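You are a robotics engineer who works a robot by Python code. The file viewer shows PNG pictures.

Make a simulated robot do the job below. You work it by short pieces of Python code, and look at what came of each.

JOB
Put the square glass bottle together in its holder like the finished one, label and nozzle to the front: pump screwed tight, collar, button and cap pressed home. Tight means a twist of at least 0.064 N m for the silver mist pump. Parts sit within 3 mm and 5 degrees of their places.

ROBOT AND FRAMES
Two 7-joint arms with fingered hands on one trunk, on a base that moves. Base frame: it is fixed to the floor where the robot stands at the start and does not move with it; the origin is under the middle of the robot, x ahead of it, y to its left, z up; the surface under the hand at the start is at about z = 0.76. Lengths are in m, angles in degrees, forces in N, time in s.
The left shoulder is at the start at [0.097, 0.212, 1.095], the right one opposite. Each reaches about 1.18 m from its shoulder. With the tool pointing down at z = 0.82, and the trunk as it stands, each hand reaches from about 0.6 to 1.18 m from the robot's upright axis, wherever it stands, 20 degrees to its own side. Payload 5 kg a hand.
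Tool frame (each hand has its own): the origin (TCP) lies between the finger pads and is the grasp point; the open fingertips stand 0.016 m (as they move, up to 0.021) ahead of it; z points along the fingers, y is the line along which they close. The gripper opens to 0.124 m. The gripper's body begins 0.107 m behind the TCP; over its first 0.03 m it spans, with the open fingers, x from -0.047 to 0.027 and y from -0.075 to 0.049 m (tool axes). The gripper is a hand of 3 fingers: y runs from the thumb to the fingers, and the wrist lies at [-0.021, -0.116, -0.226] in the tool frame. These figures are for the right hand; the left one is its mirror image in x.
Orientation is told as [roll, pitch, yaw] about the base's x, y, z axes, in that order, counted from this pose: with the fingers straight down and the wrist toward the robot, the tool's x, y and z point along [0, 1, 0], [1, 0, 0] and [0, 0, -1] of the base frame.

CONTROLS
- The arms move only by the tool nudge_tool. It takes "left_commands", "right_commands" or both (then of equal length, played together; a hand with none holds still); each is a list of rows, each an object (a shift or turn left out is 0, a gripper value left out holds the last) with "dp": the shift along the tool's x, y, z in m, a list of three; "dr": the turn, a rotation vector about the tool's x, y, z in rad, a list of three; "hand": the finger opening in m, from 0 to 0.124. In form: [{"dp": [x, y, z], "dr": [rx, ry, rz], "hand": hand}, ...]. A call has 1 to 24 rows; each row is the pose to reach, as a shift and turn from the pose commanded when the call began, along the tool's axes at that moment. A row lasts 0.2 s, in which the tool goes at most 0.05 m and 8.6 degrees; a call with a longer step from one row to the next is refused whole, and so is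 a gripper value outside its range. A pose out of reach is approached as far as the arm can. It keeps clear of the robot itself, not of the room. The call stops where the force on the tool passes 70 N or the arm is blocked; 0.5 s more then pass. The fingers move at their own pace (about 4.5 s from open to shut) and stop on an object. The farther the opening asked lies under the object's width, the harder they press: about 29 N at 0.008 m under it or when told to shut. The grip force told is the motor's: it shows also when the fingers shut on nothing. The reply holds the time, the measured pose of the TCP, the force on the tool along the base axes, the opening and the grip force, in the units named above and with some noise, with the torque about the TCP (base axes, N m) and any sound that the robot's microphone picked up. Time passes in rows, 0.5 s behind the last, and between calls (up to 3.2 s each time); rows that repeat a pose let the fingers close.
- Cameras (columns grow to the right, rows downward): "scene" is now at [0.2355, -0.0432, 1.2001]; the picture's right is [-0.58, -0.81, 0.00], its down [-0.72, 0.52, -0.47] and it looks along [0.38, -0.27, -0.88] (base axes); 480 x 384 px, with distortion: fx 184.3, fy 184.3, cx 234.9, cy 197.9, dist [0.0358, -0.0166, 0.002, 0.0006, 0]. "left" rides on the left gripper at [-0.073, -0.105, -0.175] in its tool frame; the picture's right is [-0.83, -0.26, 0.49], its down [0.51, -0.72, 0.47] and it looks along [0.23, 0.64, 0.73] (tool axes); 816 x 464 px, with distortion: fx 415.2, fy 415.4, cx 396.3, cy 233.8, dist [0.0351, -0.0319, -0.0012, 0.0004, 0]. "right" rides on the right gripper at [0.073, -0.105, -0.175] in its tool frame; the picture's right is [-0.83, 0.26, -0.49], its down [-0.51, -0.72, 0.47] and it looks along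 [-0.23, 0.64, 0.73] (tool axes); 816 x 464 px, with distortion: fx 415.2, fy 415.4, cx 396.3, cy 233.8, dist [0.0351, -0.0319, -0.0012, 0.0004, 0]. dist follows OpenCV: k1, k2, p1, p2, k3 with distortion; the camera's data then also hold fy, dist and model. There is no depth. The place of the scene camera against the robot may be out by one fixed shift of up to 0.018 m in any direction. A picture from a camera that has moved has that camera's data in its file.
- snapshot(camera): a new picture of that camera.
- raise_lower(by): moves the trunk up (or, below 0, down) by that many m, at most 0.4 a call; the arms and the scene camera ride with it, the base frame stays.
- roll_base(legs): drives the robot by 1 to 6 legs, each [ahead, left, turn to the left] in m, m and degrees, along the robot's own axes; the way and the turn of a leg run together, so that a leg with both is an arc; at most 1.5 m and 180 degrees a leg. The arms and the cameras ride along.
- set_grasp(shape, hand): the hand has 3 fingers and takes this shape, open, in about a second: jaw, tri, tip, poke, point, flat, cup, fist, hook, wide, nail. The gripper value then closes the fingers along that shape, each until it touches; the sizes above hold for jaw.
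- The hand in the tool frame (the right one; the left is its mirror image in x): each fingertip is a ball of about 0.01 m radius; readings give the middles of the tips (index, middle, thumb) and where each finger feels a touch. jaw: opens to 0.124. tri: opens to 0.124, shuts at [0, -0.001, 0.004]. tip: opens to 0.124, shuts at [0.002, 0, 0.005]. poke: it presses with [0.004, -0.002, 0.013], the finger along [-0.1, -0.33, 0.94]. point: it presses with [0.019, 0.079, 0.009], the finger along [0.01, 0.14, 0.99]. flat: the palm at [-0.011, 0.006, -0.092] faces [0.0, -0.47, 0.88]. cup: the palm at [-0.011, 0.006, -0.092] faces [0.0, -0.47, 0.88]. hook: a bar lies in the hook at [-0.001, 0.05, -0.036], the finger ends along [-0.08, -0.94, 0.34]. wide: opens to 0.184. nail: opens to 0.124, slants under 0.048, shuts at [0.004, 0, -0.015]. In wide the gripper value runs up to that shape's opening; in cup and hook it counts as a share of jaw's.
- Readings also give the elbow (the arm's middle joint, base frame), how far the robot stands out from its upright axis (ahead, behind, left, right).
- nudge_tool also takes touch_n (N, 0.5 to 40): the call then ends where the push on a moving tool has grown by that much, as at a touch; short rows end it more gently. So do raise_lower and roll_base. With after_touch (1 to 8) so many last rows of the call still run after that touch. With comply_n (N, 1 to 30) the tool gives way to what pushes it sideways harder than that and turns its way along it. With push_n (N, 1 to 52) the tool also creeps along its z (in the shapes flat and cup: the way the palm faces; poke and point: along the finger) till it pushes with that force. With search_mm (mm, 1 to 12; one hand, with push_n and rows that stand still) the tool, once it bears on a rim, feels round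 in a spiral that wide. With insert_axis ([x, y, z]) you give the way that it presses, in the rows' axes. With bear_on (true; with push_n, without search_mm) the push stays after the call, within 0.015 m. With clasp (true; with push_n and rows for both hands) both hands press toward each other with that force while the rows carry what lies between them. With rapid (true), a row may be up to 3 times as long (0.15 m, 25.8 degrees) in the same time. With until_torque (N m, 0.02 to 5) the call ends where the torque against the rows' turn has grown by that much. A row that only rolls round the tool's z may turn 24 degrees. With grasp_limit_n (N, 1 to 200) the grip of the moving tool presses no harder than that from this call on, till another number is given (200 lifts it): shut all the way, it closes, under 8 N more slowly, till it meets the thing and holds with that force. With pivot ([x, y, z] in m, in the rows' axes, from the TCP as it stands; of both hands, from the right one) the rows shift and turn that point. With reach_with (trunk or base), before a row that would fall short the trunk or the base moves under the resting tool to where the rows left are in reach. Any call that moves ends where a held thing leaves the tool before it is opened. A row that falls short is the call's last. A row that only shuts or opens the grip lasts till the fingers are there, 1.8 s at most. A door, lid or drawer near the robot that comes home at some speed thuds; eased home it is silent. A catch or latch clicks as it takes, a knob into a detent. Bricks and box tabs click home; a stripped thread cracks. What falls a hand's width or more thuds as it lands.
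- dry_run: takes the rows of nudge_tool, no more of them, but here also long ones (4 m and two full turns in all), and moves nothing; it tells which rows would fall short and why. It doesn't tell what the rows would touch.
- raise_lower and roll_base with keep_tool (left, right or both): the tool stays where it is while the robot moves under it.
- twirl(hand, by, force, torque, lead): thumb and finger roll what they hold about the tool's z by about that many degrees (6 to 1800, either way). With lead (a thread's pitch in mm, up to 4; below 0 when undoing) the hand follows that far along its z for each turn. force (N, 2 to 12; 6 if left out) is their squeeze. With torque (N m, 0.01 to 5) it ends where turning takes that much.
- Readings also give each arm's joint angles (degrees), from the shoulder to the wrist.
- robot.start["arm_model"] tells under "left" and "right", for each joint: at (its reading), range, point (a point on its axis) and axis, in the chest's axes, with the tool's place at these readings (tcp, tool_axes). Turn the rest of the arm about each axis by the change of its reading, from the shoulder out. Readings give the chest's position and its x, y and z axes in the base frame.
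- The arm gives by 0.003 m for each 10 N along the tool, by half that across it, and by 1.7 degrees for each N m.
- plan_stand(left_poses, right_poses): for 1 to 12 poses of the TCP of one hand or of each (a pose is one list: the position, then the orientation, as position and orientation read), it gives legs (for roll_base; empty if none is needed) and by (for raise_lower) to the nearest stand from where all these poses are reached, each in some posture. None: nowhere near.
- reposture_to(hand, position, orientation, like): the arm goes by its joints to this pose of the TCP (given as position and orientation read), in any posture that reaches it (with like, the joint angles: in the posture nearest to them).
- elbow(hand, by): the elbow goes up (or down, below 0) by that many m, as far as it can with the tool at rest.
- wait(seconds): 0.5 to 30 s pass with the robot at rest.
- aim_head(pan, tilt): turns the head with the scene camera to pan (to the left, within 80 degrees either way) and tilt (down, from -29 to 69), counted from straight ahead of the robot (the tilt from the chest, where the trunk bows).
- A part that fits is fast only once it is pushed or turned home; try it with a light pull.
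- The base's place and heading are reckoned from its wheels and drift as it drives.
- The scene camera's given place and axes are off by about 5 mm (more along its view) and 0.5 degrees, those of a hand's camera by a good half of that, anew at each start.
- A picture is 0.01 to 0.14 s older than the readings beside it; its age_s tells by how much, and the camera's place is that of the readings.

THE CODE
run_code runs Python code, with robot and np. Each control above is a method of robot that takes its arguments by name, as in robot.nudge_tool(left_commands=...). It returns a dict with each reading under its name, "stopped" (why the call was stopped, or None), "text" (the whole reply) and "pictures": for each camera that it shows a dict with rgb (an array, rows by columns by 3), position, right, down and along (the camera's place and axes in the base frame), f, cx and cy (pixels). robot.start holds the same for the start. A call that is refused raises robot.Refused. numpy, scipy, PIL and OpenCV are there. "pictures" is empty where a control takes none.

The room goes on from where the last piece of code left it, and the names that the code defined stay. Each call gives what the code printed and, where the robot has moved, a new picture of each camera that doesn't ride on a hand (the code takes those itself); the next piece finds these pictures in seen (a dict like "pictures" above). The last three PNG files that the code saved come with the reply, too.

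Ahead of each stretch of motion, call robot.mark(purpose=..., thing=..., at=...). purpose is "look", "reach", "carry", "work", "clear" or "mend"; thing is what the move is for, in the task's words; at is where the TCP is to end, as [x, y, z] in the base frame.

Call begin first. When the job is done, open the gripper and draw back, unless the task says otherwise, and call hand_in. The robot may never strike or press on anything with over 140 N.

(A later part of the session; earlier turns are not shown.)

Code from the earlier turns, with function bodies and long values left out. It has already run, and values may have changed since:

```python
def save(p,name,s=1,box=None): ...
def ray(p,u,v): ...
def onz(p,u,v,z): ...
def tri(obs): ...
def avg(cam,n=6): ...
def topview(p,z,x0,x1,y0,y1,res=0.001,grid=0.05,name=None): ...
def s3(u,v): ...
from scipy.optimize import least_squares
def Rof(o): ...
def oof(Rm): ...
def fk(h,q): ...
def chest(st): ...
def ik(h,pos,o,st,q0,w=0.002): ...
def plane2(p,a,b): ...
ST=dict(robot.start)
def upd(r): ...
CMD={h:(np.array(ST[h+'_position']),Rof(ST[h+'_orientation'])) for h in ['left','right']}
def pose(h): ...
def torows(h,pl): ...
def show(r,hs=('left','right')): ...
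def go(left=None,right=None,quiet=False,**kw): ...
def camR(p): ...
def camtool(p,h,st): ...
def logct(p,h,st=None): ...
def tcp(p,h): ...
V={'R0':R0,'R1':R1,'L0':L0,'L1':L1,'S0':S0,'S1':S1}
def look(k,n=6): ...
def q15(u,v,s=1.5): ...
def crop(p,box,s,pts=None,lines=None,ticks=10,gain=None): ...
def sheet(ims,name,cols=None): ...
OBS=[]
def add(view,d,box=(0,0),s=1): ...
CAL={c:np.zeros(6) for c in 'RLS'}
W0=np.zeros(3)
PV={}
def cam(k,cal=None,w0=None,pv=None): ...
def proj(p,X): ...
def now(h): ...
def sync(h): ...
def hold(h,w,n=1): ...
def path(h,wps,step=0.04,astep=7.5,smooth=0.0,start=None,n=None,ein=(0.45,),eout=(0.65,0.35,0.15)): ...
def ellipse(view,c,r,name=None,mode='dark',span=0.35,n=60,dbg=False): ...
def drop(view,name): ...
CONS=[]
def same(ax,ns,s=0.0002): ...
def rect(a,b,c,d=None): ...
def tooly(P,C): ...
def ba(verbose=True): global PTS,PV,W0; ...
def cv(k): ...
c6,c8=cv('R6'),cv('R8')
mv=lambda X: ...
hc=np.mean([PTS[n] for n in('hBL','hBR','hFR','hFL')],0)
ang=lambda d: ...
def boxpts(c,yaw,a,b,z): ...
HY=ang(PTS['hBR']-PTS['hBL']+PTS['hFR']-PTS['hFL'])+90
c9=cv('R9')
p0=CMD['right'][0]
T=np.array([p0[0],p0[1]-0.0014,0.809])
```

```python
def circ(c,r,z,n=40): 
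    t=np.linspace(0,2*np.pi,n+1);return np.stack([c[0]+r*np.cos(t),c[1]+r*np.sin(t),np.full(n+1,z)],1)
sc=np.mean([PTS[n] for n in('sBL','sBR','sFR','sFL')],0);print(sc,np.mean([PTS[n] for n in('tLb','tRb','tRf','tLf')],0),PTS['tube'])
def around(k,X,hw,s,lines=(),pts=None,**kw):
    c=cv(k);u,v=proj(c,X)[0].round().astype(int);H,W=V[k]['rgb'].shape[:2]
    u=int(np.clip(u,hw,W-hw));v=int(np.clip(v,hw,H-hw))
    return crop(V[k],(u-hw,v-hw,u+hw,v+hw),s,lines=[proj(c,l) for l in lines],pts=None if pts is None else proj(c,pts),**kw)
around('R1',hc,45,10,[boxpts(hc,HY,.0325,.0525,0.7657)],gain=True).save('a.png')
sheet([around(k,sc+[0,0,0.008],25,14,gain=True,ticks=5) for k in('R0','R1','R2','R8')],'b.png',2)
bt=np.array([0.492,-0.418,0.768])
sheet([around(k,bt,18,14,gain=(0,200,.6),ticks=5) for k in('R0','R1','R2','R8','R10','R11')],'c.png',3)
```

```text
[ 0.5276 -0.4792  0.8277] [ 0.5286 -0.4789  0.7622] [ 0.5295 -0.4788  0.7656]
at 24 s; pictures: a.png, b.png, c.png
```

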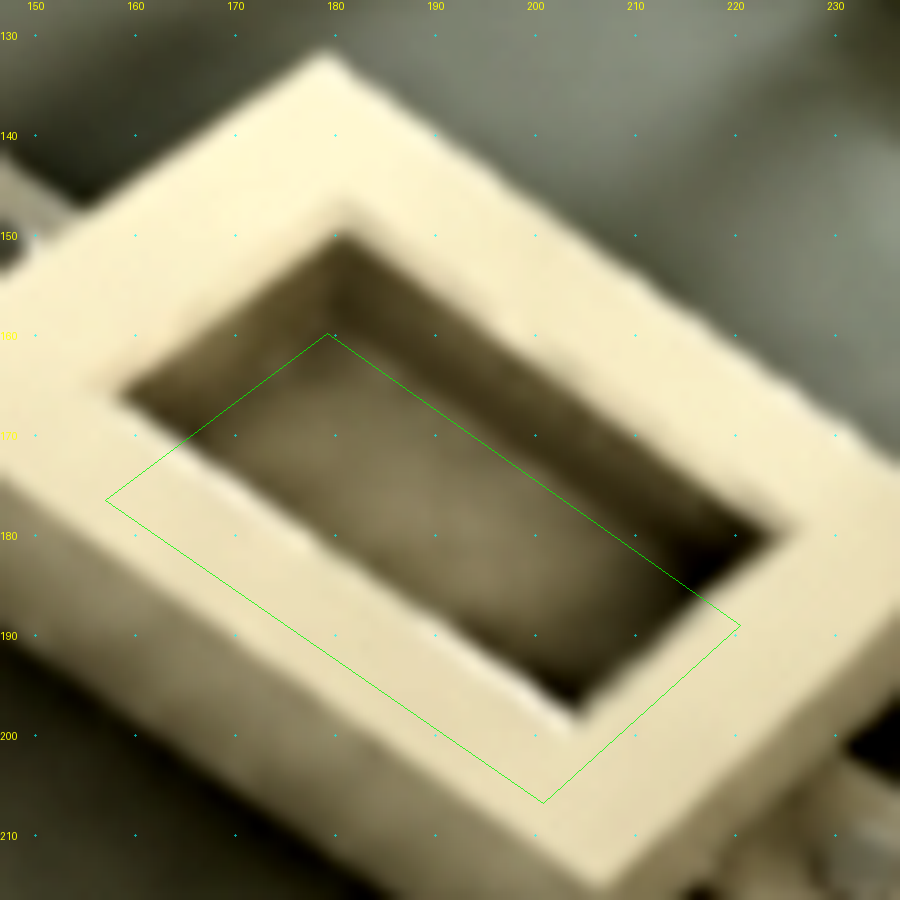

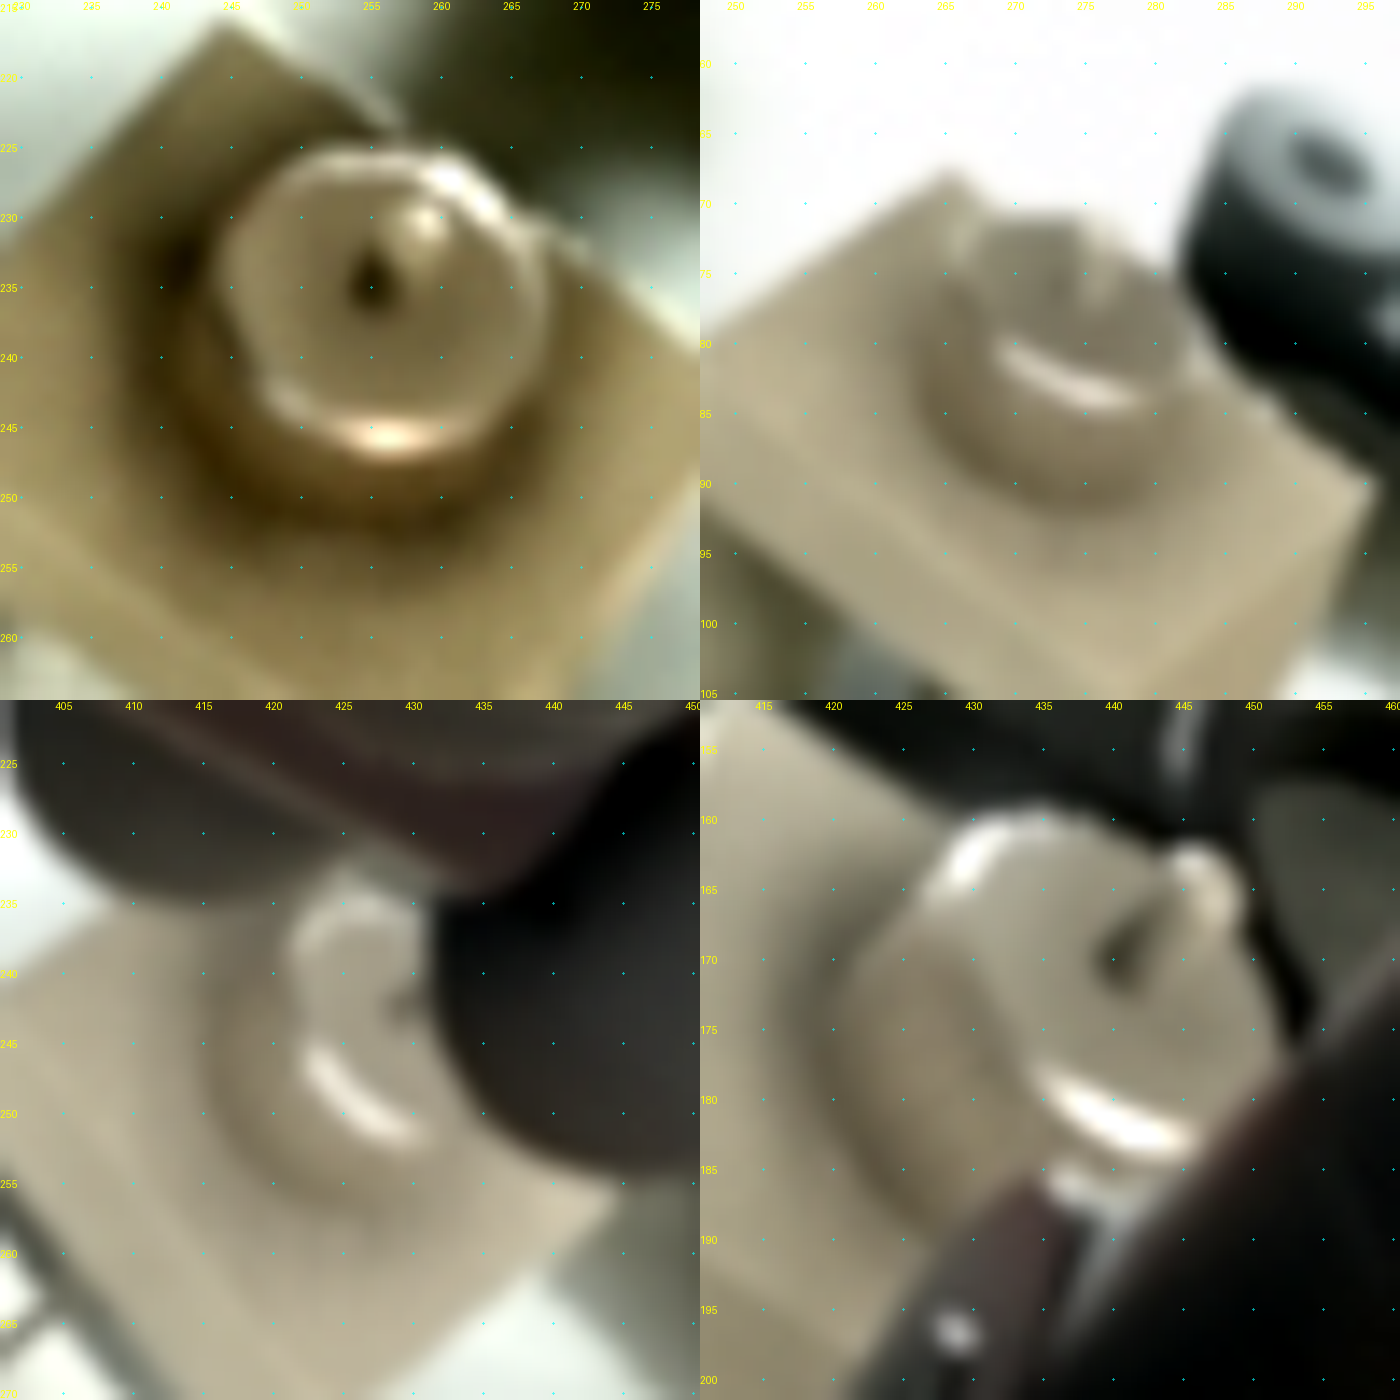

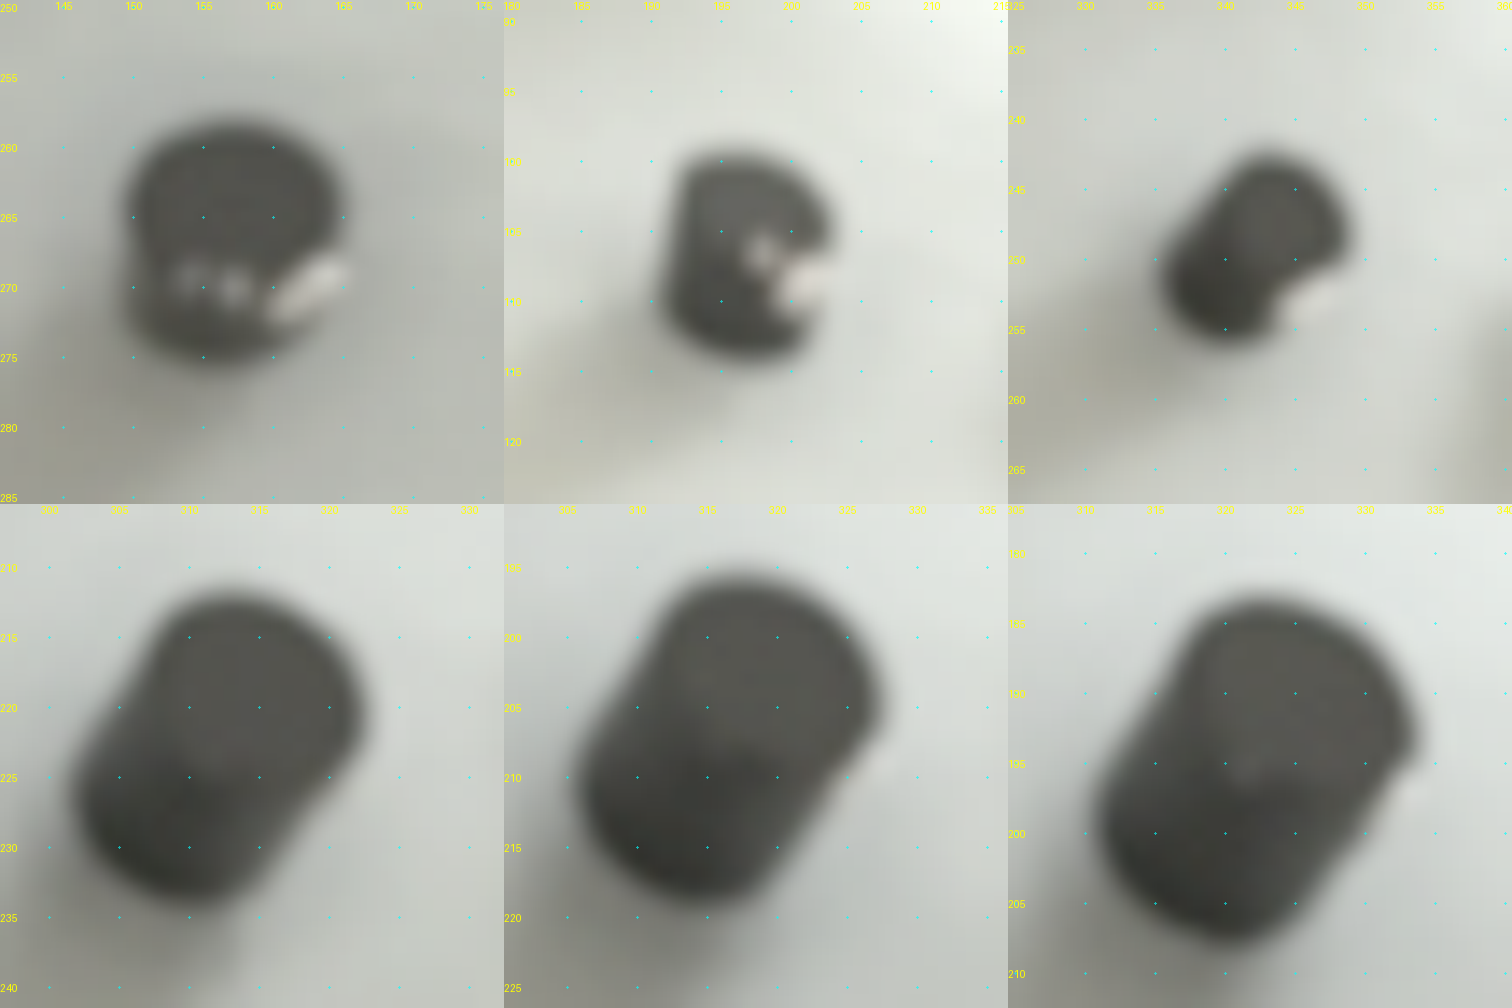

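```python
pb,e=tri([(cv('R0'),255.7,235.3),(cv('R1'),275.3,76.8),(cv('R8'),439.5,171)]);print(pb,e)
pt,e=tri([(cv('R0'),258.8,230.3),(cv('R1'),276.7,71.5),(cv('R8'),446,164.8)]);print(pt,e)
sync('right');p0=CMD['right'][0]
robot.mark(purpose='clear',thing='square glass bottle',at=[0.42,-0.48,0.895])
pr=hold('right',0.046)+path('right',[([p0[0],p0[1],0.878],[0,0,-6.5],0.06),([0.425,-0.475,0.897],[0,0,-7],0.06)],step=0.028,smooth=0.6,eout=(0.6,0.25))
r=go(right=pr)
look(12)
save(V['R12'],'r.png',1.5)
sheet([around(k,sc+[0,0,0.008],25,14,[circ(pb,.0098,pb[2]),circ(pb,.0098,sc[2])],pts=[pb,pt],gain=True,ticks=5) for k in('R0','R1','R12','R8')],'b.png',2)
```

```text
[ 0.5298 -0.4789  0.8403] [array([ 0.5, -0. ]), array([-0.5,  0.1]), array([ 0.2, -0.3])]
[ 0.5303 -0.4789  0.8481] [array([-0.2,  0.5]), array([0.2, 0.2]), array([-0.1, -0.9])]
t 27.0 stopped: None
   right_position: [0.4247, -0.4722, 0.8953]
   right_orientation: [-0.2, 0.2, -7.4]
   right_force: [-0.6, 0.4, 0.3]
   right_moment: [-0.04, -0.03, -0.02]
   right_width: 0.0575
   right_grip_force: 0.0
   right_shape: jaw
   right_fingertips: [[0.0074, 0.039, 0.0052], [-0.0163, 0.0396, 0.0042], [0.0001, -0.0415, 0.0042]]
   right_joint angles: [-29.0, 94.6, 67.7, 130.5, 62.8, -69.4, 57.4]
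   right_elbow: [-0.0285, -0.7614, 1.1131]
   right joints allow a turn about the tool's z of: [110.0, -220.0]
   robot x, y, heading: [-0.2005, -0.0735, -0.1]
   chest position: [-0.1174, -0.0777, 1.1065]
right tcp [ 0.4238 -0.4737  0.8965] [-0.33  0.11 -7.4 ] cmd [ 0.425 -0.475  0.897] [ 0.  0. -7.]
left tcp [0.3899 0.2199 1.0137] [  0.14   0.07 -44.99] cmd [0.3896 0.2196 1.0138] [  0.06  -0.04 -45.03]
at 27 s; pictures: scene, r.png, b.png
```

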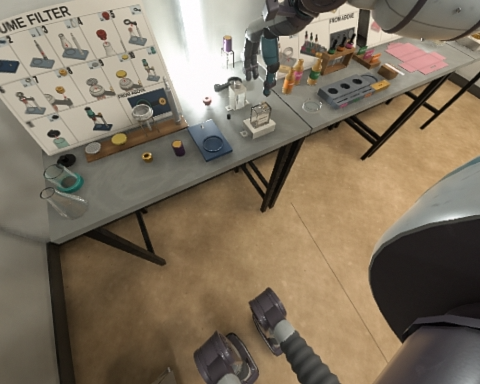

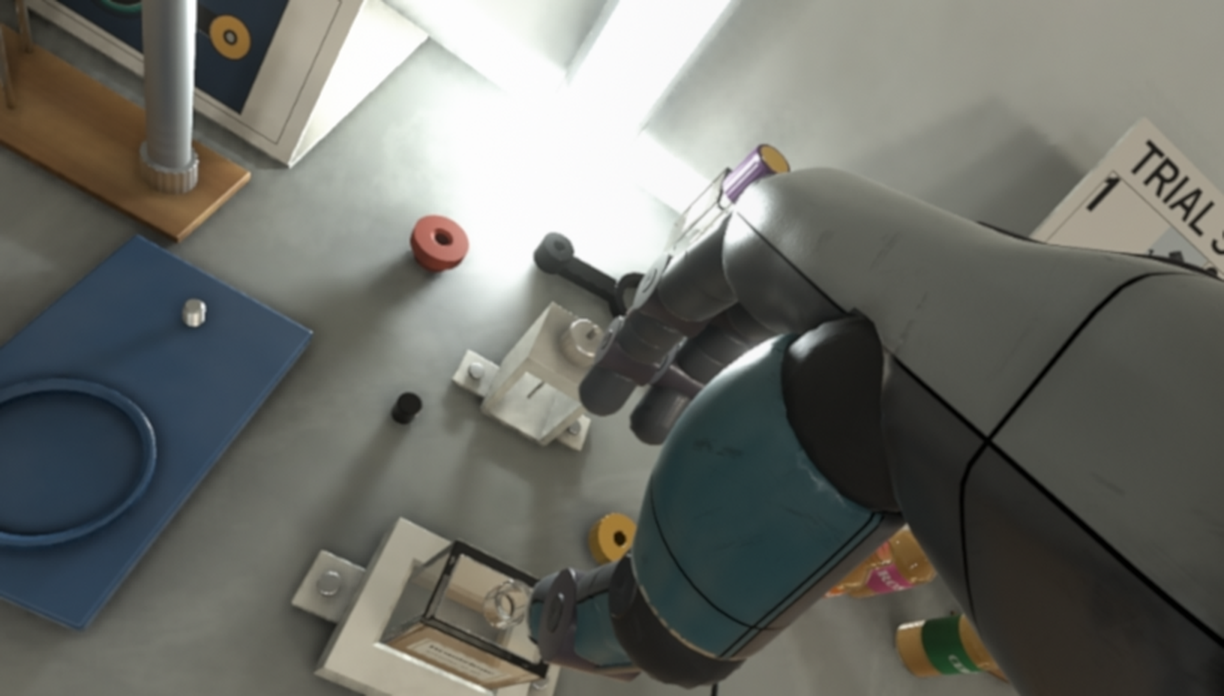

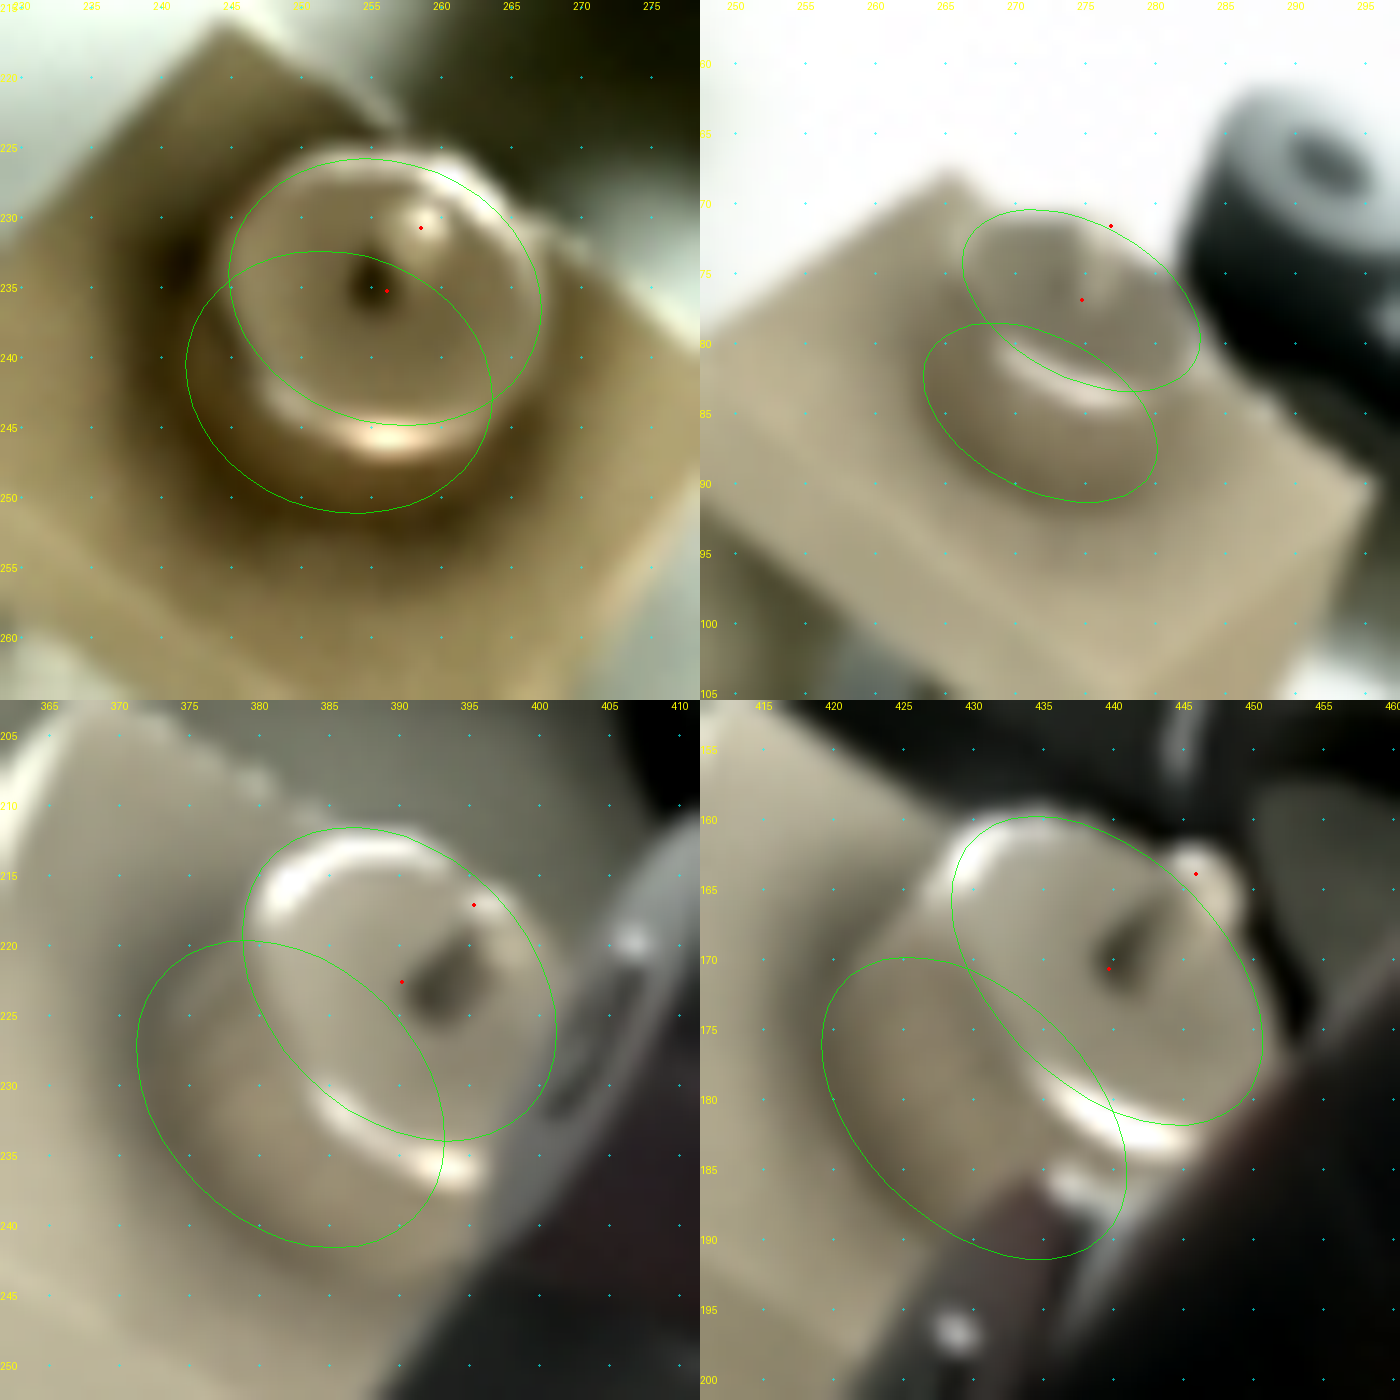

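```python
fn,e=tri([(cv('L1'),*q15(811,521)),(cv('R2'),*q15(400,46)),(cv('L2'),*q15(699,80))]);print('funnel',fn,e,PTS['collar'],PTS['cap'])
CMD['left']=(np.array([0.3899,0.22,1.0125]),Rof([0.1,0,-45]))
C=PTS['collar'];G=np.array([C[0]-0.004,C[1],0.812])
pl=path('left',[(G+[-0.005,0.03,0.075],[0,0,-86],0.044),(G,[0,0,-90],0.044)],step=0.032,smooth=0.9)
print(len(pl),robot.dry_run(left_commands=torows('left',pl))['text'])
st=(-0.1985,-0.0775,0,0)
q=np.array(ST['left_joint angles'])
for P in [pl[5],pl[10],pl[-1],(G-[0,0,.037],pl[-1][1]),([0.394,-0.467,0.855],pl[-1][1])]:
    q,e,mg,el=ik('left',P[0],oof(P[1]),st,q);print(q.round(),round(e,4),el.round(2))
robot.mark(purpose='reach',thing='collar',at=[G[0],G[1],0.776])
r=go(left=pl)
look(13)
save(V['L13'],'l.png',1.5)
around('L13',C,50,12,[circ(C,.0125,C[2]),circ(C,.0125,.7595)]).save('a.png')
```

```text
funnel [ 0.5753 -0.174   0.843 ] [array([-1.1,  0.8]), array([1.3, 0.2]), array([ 0.7, -0.1])] [ 0.4841 -0.118   0.7775] [ 0.4527 -0.2062  0.7978]
16 every row is in reach
left fingertips at the last pose, as now bent (base frame): [[0.471, -0.189, 0.809], [0.496, -0.19, 0.808], [0.48, -0.046, 0.811]]
[110.  59. -60. 122.  94. -71.  -5.] 0.0 [0.17 0.53 1.04]
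[110.  41. -67. 110.  94. -70. -19.] 0.0 [0.27 0.42 1.01]
[105.  35. -70. 105.  91. -68. -26.] 0.0 [0.29 0.38 0.96]
[102.  35. -71. 104.  89. -66. -28.] 0.0 [0.28 0.38 0.94]
[115.  -2. -80.  89.  80. -63.  -2.] 0.0 [0.37 0.08 1.01]
t 30.6 stopped: None
   left_position: [0.4816, -0.1181, 0.8121]
   left_orientation: [-0.2, 0.0, -90.0]
   left_force: [-0.4, 1.4, 0.8]
   left_moment: [-0.02, 0.0, -0.01]
   left_width: 0.0439
   left_grip_force: 0.1
   left_shape: jaw
   left_fingertips: [[-0.0086, 0.0326, 0.0056], [0.0145, 0.0314, 0.005], [-0.0001, -0.0333, 0.004]]
   left_joint angles: [96.5, 31.4, -59.0, 104.3, 85.3, -76.1, -26.6]
   left_elbow: [0.2785, 0.3555, 0.9044]
   left joints allow a turn about the tool's z of: [160.0, -170.0]
   robot x, y, heading: [-0.2004, -0.0735, -0.1]
   chest position: [-0.1173, -0.077, 1.1074]
right tcp [ 0.4235 -0.4736  0.896 ] [-0.34  0.11 -7.4 ] cmd [ 0.425 -0.475  0.897] [ 0.  0. -7.]
left tcp [ 0.4798 -0.1164  0.8109] [ -0.14   0.11 -90.1 ] cmd [ 0.4801 -0.118   0.812 ] [  0.   0. -90.]
at 31 s; pictures: scene, l.png, a.png
```

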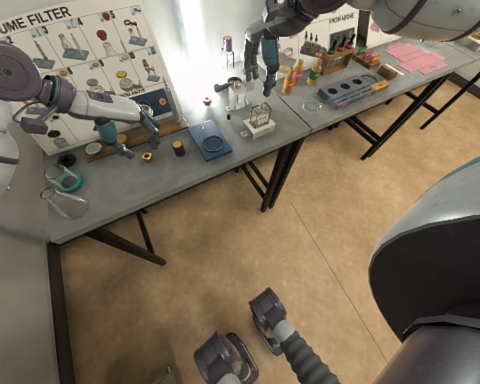

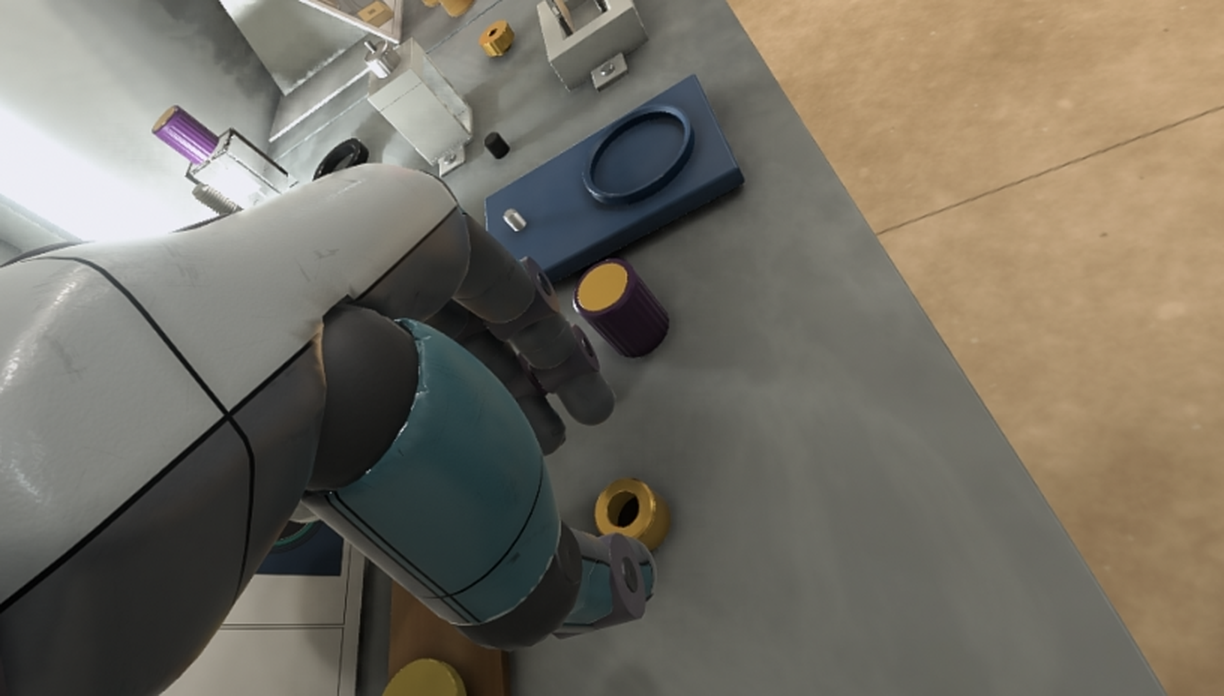

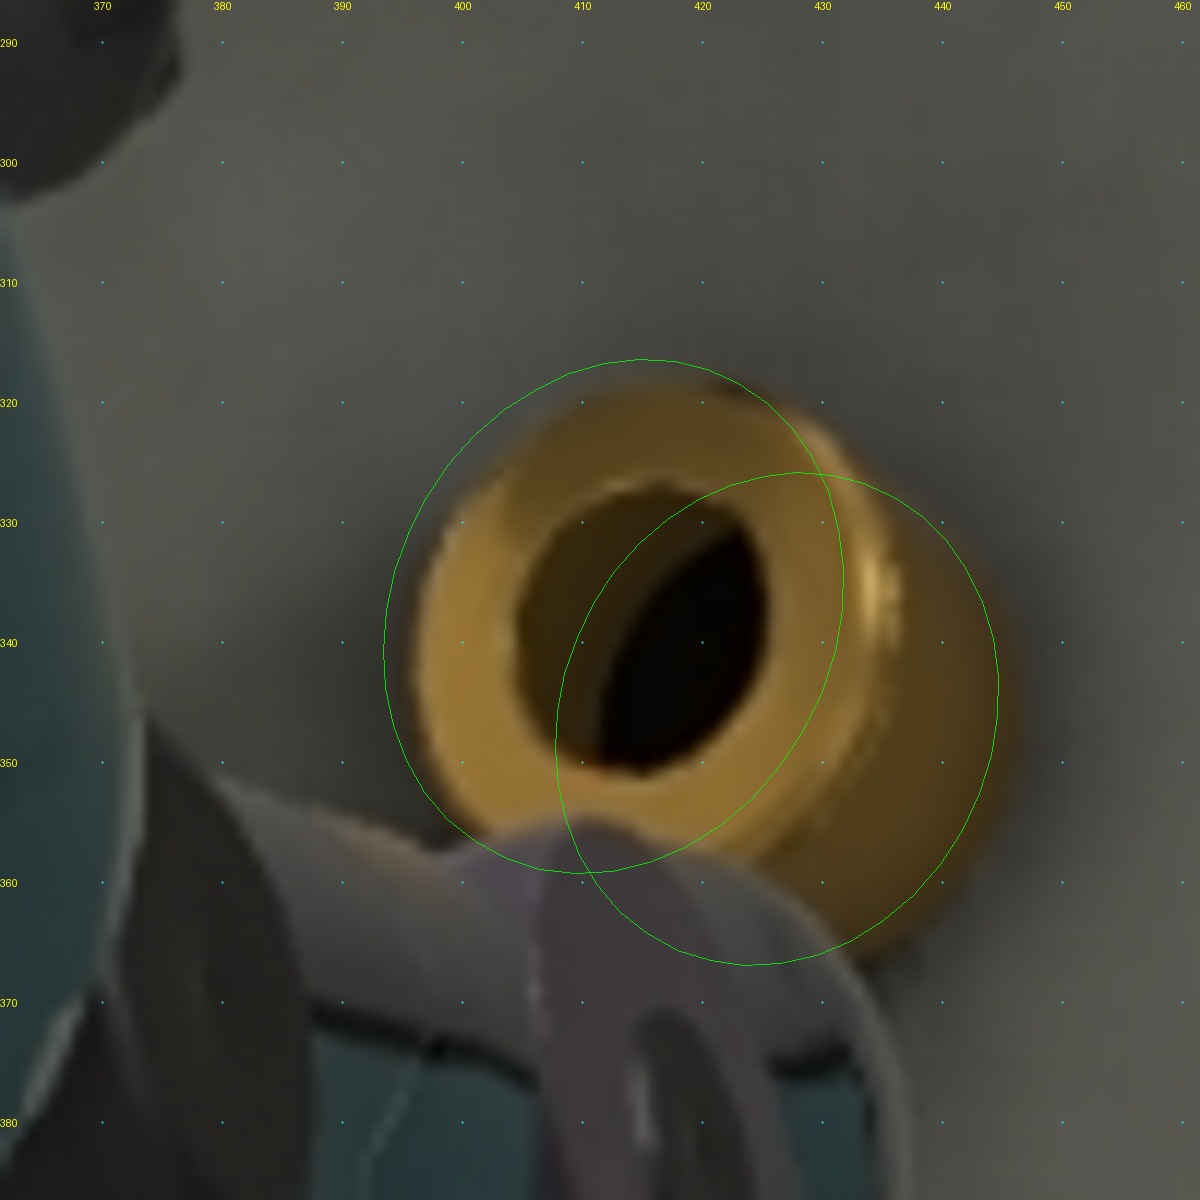

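```python
ns=[n for n in PTS if n[0] in 'hestpn' and n not in('tablec','tube')]
crop(V['L13'],(230,0,510,135),6,pts=proj(cv('L13'),[PTS[n] for n in ns])).save('a.png')
print({n:proj(cv('L13'),PTS[n])[0].round(1).tolist() for n in ns})
crop(V['R12'],(185,335,375,464),8,pts=proj(cv('R12'),[PTS[n] for n in ns])).save('b.png')
ellipse('L13',(415,339),(12.5,10,-1.1),'collar','edge',.25);ellipse('L2',proj(cv('L2'),PTS['collar'])[0],(5.5,4,-.5),'collar','edge',.3);ellipse('R2',proj(cv('R2'),PTS['collar'])[0],(6.5,4.5,.5),'collar','edge',.3)
ellipse('L13',q15(602,287),(18.5,13,-.75),'cap','edge',.2);ellipse('L2',q15(860,76),(12,7,-.5),'cap','edge',.25);ellipse('R2',q15(286,165),(14.5,9,.35),'cap','edge',.2)
```

```text
{'eLb': [394.9, 58.2], 'eLf': [415.9, 44.8], 'eRb': [378.2, 1.2], 'eRf': [395.6, -11.0], 'hBL': [363.6, 40.3], 'hBR': [355.4, 3.0], 'hFL': [419.4, 2.5], 'hFR': [404.7, -32.3], 'hbFL': [430.9, 25.5], 'hbFR': [415.6, -10.3], 'nut': [326.9, 21.1], 'pBL': [325.7, 198.6], 'pBR': [320.8, 132.5], 'pFL': [491.3, 113.9], 'pFR': [460.6, 55.9], 'sBL': [242.7, 65.0], 'sBR': [245.2, 44.2], 'sFL': [272.5, 43.3], 'sFR': [273.5, 23.2], 'tLb': [291.0, 117.3], 'tLf': [307.6, 106.6], 'tRb': [290.6, 74.6], 'tRf': [305.6, 64.4]}
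L13 collar [414.94 339.05] 10.3 12.38
L2 collar [530.91 116.49] 3.61 5.6
R2 collar [157.54  57.  ] 3.91 7.3
L13 cap [401.23 190.88] 12.94 19.1
L2 cap [572.03  49.87] 6.76 11.22
R2 cap [190.76 110.14] 9.01 14.1
at 31 s; pictures: a.png, b.png
```

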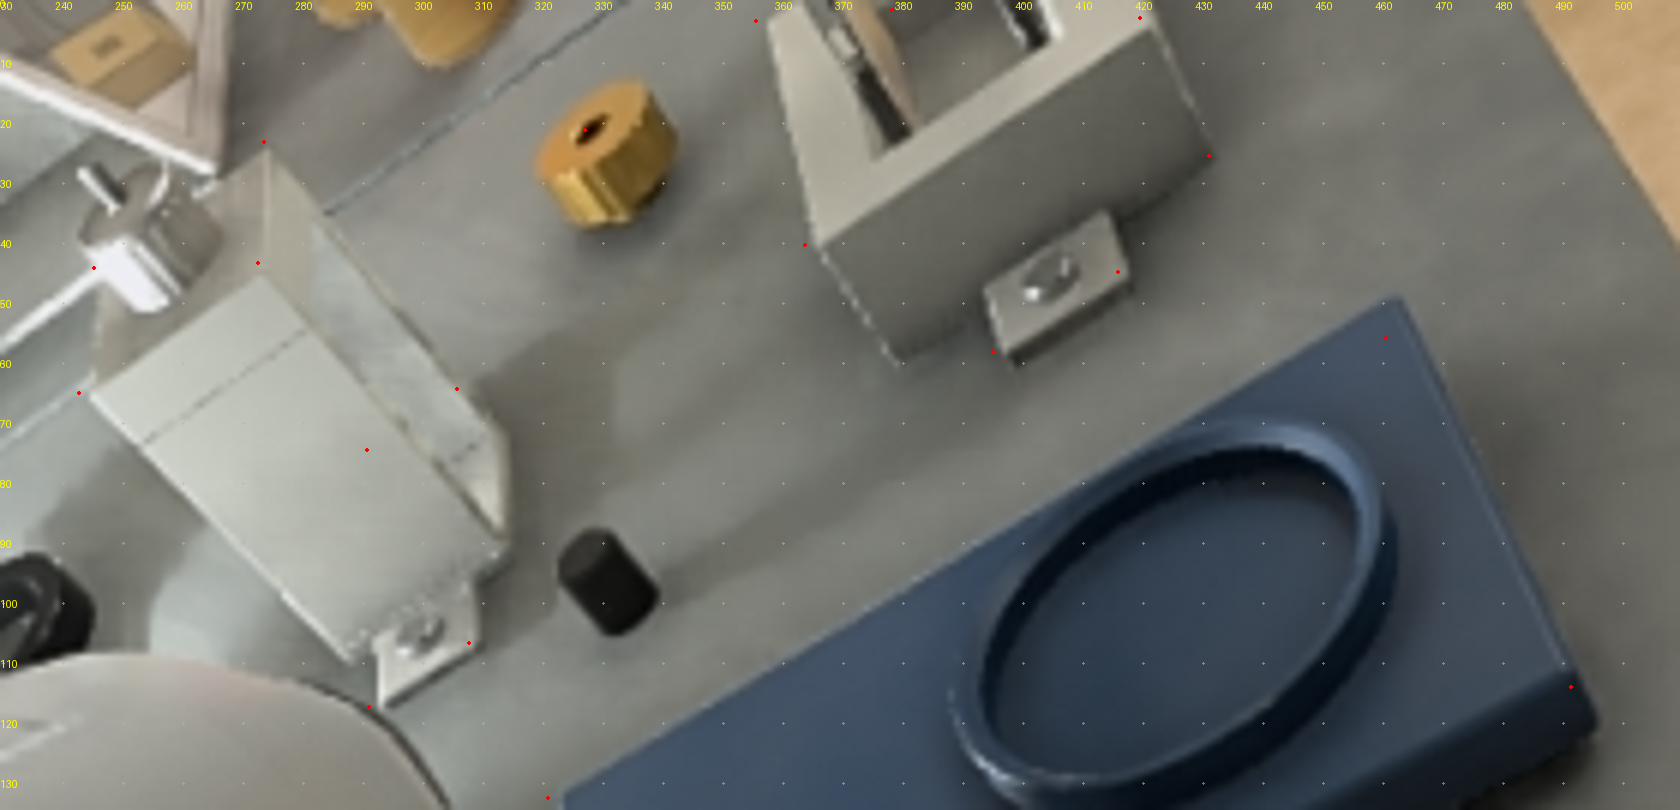

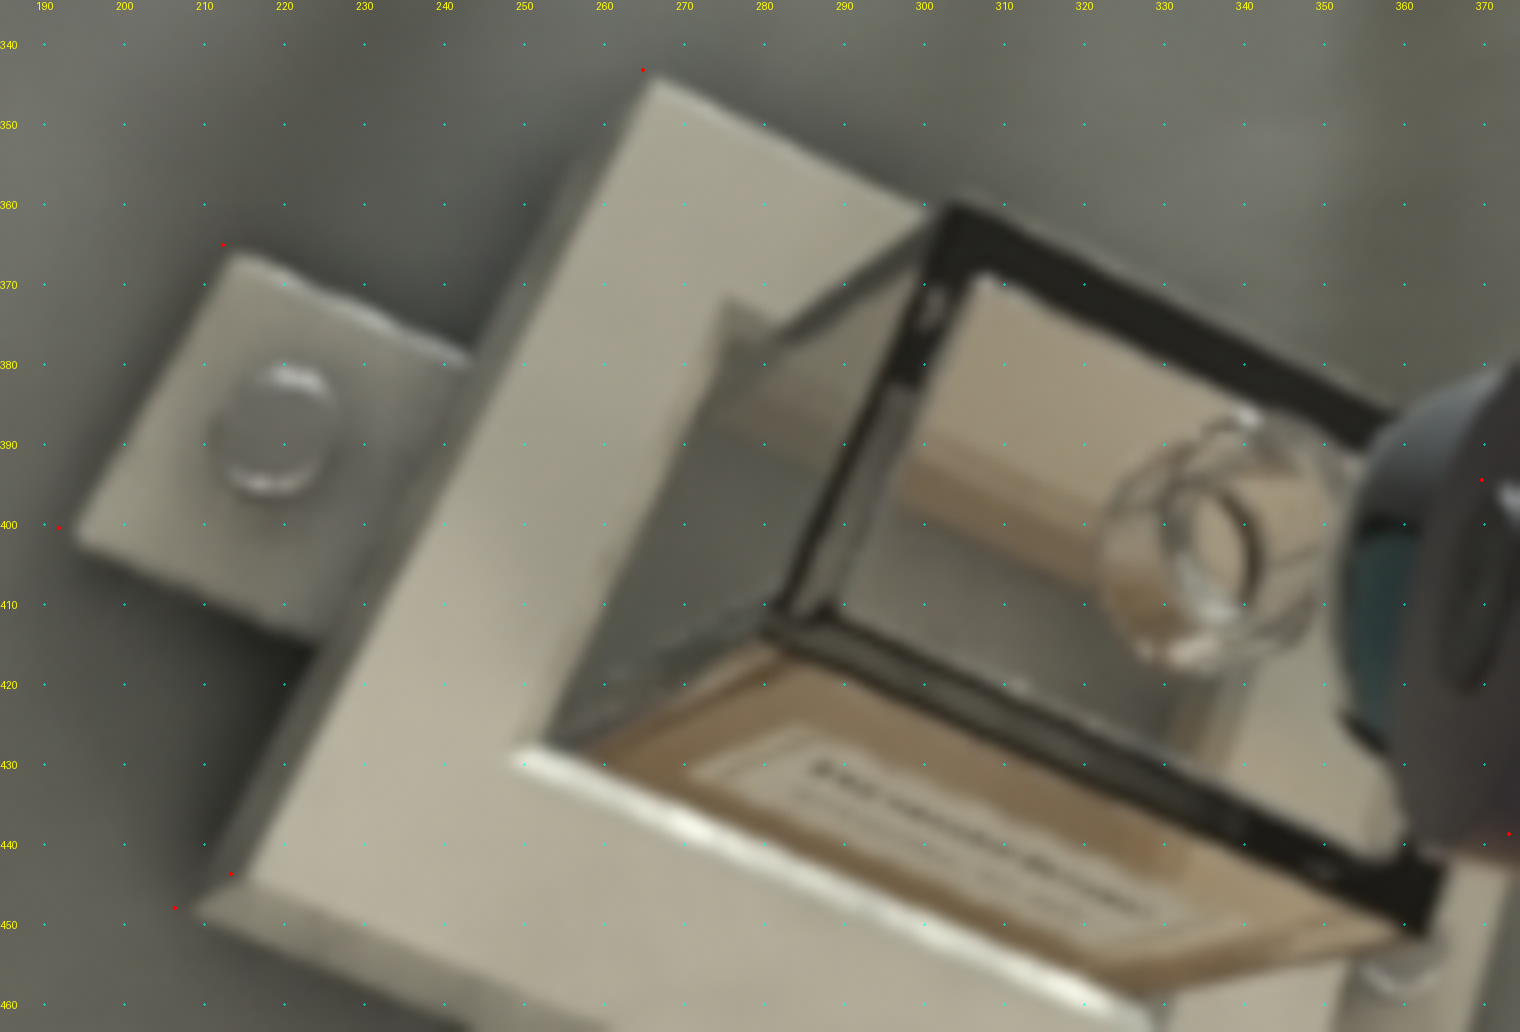

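```python
add('L13',dict(hBL=(365.8,41),hBR=(357,3.8),hFL=(420.8,2.8),hbFL=(432.3,26),nut=(328,21),eLb=(396.7,58.7),eLf=(417.5,45.3),sBL=(244.2,65.8),sFL=(273.3,44.5),sFR=(274.2,24),tLb=(292.5,117.8),tLf=(309.3,107),stem=(243.6,28.4)))
add('R0',dict(stem=(258.8,230.3)));add('R1',dict(stem=(276.7,71.5)));add('R8',dict(stem=(446,164.8)))
add('R12',dict(hBL=(266.3,343.7),hFL=(215,444.3),hbFL=(208.3,448.3),eLb=(213.8,365.6),eLf=(193.3,401.5)))
add('R12',dict(red=(443,237),pBR=(312.5,331),pBL=(138,235),tLb=(469,349),tLf=(452,378),sBL=(552,302),nut=(619,538)),s=1.5)
for n in('pFR','pFL'): OBS[:]=[o for o in OBS if o[1]!=n]
drop('R1','wFR');drop('R4','tablec')
import inspect
PVS=[.0006]*3+[.0012]*3
def ba(verbose=True):
    global W0,PTS,PV
    from collections import Counter
    cnt=Counter(o[1] for o in OBS);O=[o for o in OBS if cnt[o[1]]>1]
    names=sorted({o[1] for o in O});views=sorted({o[0] for o in O})
    X0=np.array([tri([(cam(o[0]),o[2],o[3]) for o in O if o[1]==n])[0] for n in names])
    idx={v:[names.index(o[1]) for o in O if o[0]==v] for v in views};uv={v:np.array([o[2:] for o in O if o[0]==v]) for v in views}
    nv=len(views)
    def f(x):
        cal={'R':x[:6],'L':x[6:12],'S':x[15:21]};w=x[12:15];pv=x[21:21+6*nv].reshape(-1,6);X=x[21+6*nv:].reshape(-1,3)
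        res=[((proj(cam(v,cal,w,pv[i]),X[idx[v]])-uv[v])/0.4).ravel() for i,v in enumerate(views)]
        sg=np.array([.002]*3+[.004]*3);P=dict(zip(names,X));C=dict(zip(views,pv));C['cal']=cal
        return np.concatenate(res+[x[:6]/sg,x[6:12]/sg,x[15:21]/sg/3,w/[.005,.005,.01],(pv/PVS).ravel()]+[c(P,C) for c in CONS])
    r=least_squares(f,np.r_[CAL['R'],CAL['L'],W0,CAL['S'],np.zeros(6*nv),X0.ravel()],x_scale=0.001,loss='soft_l1',f_scale=2,max_nfev=20)
    x=r.x;sd=np.sqrt(np.diag(np.linalg.inv(r.jac.T@r.jac)))
    CAL['R']=x[:6];CAL['L']=x[6:12];W0=x[12:15];CAL['S']=x[15:21];PTS=dict(zip(names,x[21+6*nv:].reshape(-1,3)));PV=dict(zip(views,x[21:21+6*nv].reshape(-1,6)))
    print('cal',x[:15],'\nsd',sd[:15],'rms',np.sqrt(np.mean(r.fun[:2*len(O)]**2))*.4)
    if verbose: print({k:(v*1000).round(1).tolist() for k,v in PV.items()})
    for o in O:
        e=proj(cam(o[0],pv=PV[o[0]]),PTS[o[1]])[0]-o[2:]
        if np.linalg.norm(e)>1.2: print('big',o[:2],e.round(1))
ba()
hc=np.mean([PTS[n] for n in('hBL','hBR','hFR','hFL')],0);sc=np.mean([PTS[n] for n in('sBL','sBR','sFR','sFL')],0)
print(hc,sc,[(n,PTS[n]) for n in('collar','cap','stem','tube','hbFL','b2A')])
def rep(k,X):
    """where the world point X lies in the arm's own (reported) coordinates at view k"""
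    a,b=cv(k),cam(k);return (np.array(X)-a['position'])@camR(a)@camR(b).T+b['position']
print(rep('L13',PTS['collar']))
```

```text
cal [-0.0001 -0.0011  0.0024  0.0005 -0.0028  0.0051 -0.0001 -0.0001 -0.0015
 -0.0006  0.0015  0.001  -0.0007  0.0004  0.0031] 
sd [0.001  0.0011 0.0013 0.0019 0.0017 0.0015 0.0011 0.0011 0.0013 0.0018
 0.0019 0.0015 0.0012 0.0011 0.0016] rms 0.3174066694558815
{'L1': [-0.4, -0.0, 0.0, -0.2, 0.8, -0.1], 'L13': [0.3, -0.3, 0.3, -0.3, -0.3, 0.4], 'L2': [-0.2, -0.2, -0.2, -0.2, -0.1, -0.3], 'R0': [-0.0, 0.0, 0.0, 0.2, 1.0, 0.1], 'R1': [-1.0, -0.3, -0.6, -0.8, 0.8, -1.0], 'R12': [0.1, 0.5, -0.2, 0.9, 0.6, 1.3], 'R2': [0.6, -0.6, 0.6, -0.5, -1.7, -0.3], 'R3': [0.3, 0.6, 0.8, 1.5, -0.7, -0.3], 'R4': [-0.3, -0.8, 0.6, 0.4, 0.6, -0.8], 'R5': [-0.6, 0.3, -0.4, 0.1, 1.7, 0.6], 'R6': [0.7, 0.3, -0.2, -0.7, -0.5, 0.6], 'R8': [0.2, 0.5, -0.7, -0.2, -0.5, -0.2]}
big ('R0', 'hFR') [ 1.4 -0.5]
big ('R0', 'sFR') [ 0.9 -1.4]
big ('L2', 'bA') [-0.3  1.3]
big ('R1', 'red') [ 1.  -1.1]
[ 0.3939 -0.4672  0.7845] [ 0.5281 -0.4793  0.8264] [('collar', array([ 0.4843, -0.1176,  0.7768])), ('cap', array([ 0.4532, -0.2063,  0.7971])), ('stem', array([ 0.5295, -0.4792,  0.8476])), ('tube', array([ 0.5298, -0.4789,  0.7642])), ('hbFL', array([ 0.3673, -0.4218,  0.7586])), ('b2A', array([ 0.5042, -0.0259,  0.8306]))]
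[ 0.4839 -0.1172  0.7765]
at 31 s; pictures: none, as the robot has not moved
```

```python
G=np.array([0.4808,-0.1162,0.7762])
r=go(left=path('left',[(G,[0,0,-90],0.038)],step=0.012,ein=(),eout=(0.6,0.3,0.12)))
look(14)
C=PTS['collar'];around('L14',C,60,10,[circ(C,.0125,C[2]),circ(C,.0125,.759)]).save('a.png')
```

```text
t 31.7 stopped: None
   left_position: [0.481, -0.1164, 0.778]
   left_orientation: [-0.2, 0.0, -89.9]
   left_force: [0.3, -0.6, -0.2]
   left_moment: [-0.01, 0.0, 0.0]
   left_width: 0.0373
   left_grip_force: 0.0
   left_shape: jaw
   left_fingertips: [[-0.0082, 0.0277, 0.0047], [0.0148, 0.0281, 0.0049], [-0.0013, -0.0301, 0.0031]]
   left_joint angles: [93.9, 31.5, -59.8, 103.6, 83.5, -74.2, -28.5]
   left_elbow: [0.268, 0.3559, 0.8905]
   left joints allow a turn about the tool's z of: [160.0, -180.0]
   robot x, y, heading: [-0.2005, -0.0735, -0.1]
   chest position: [-0.1172, -0.0769, 1.1073]
right tcp [ 0.4237 -0.4734  0.896 ] [-0.34  0.1  -7.38] cmd [ 0.425 -0.475  0.897] [ 0.  0. -7.]
left tcp [ 0.4806 -0.1165  0.7774] [ -0.2    0.01 -89.93] cmd [ 0.4808 -0.1162  0.7762] [  0.   0. -90.]
at 32 s; pictures: scene, a.png
```

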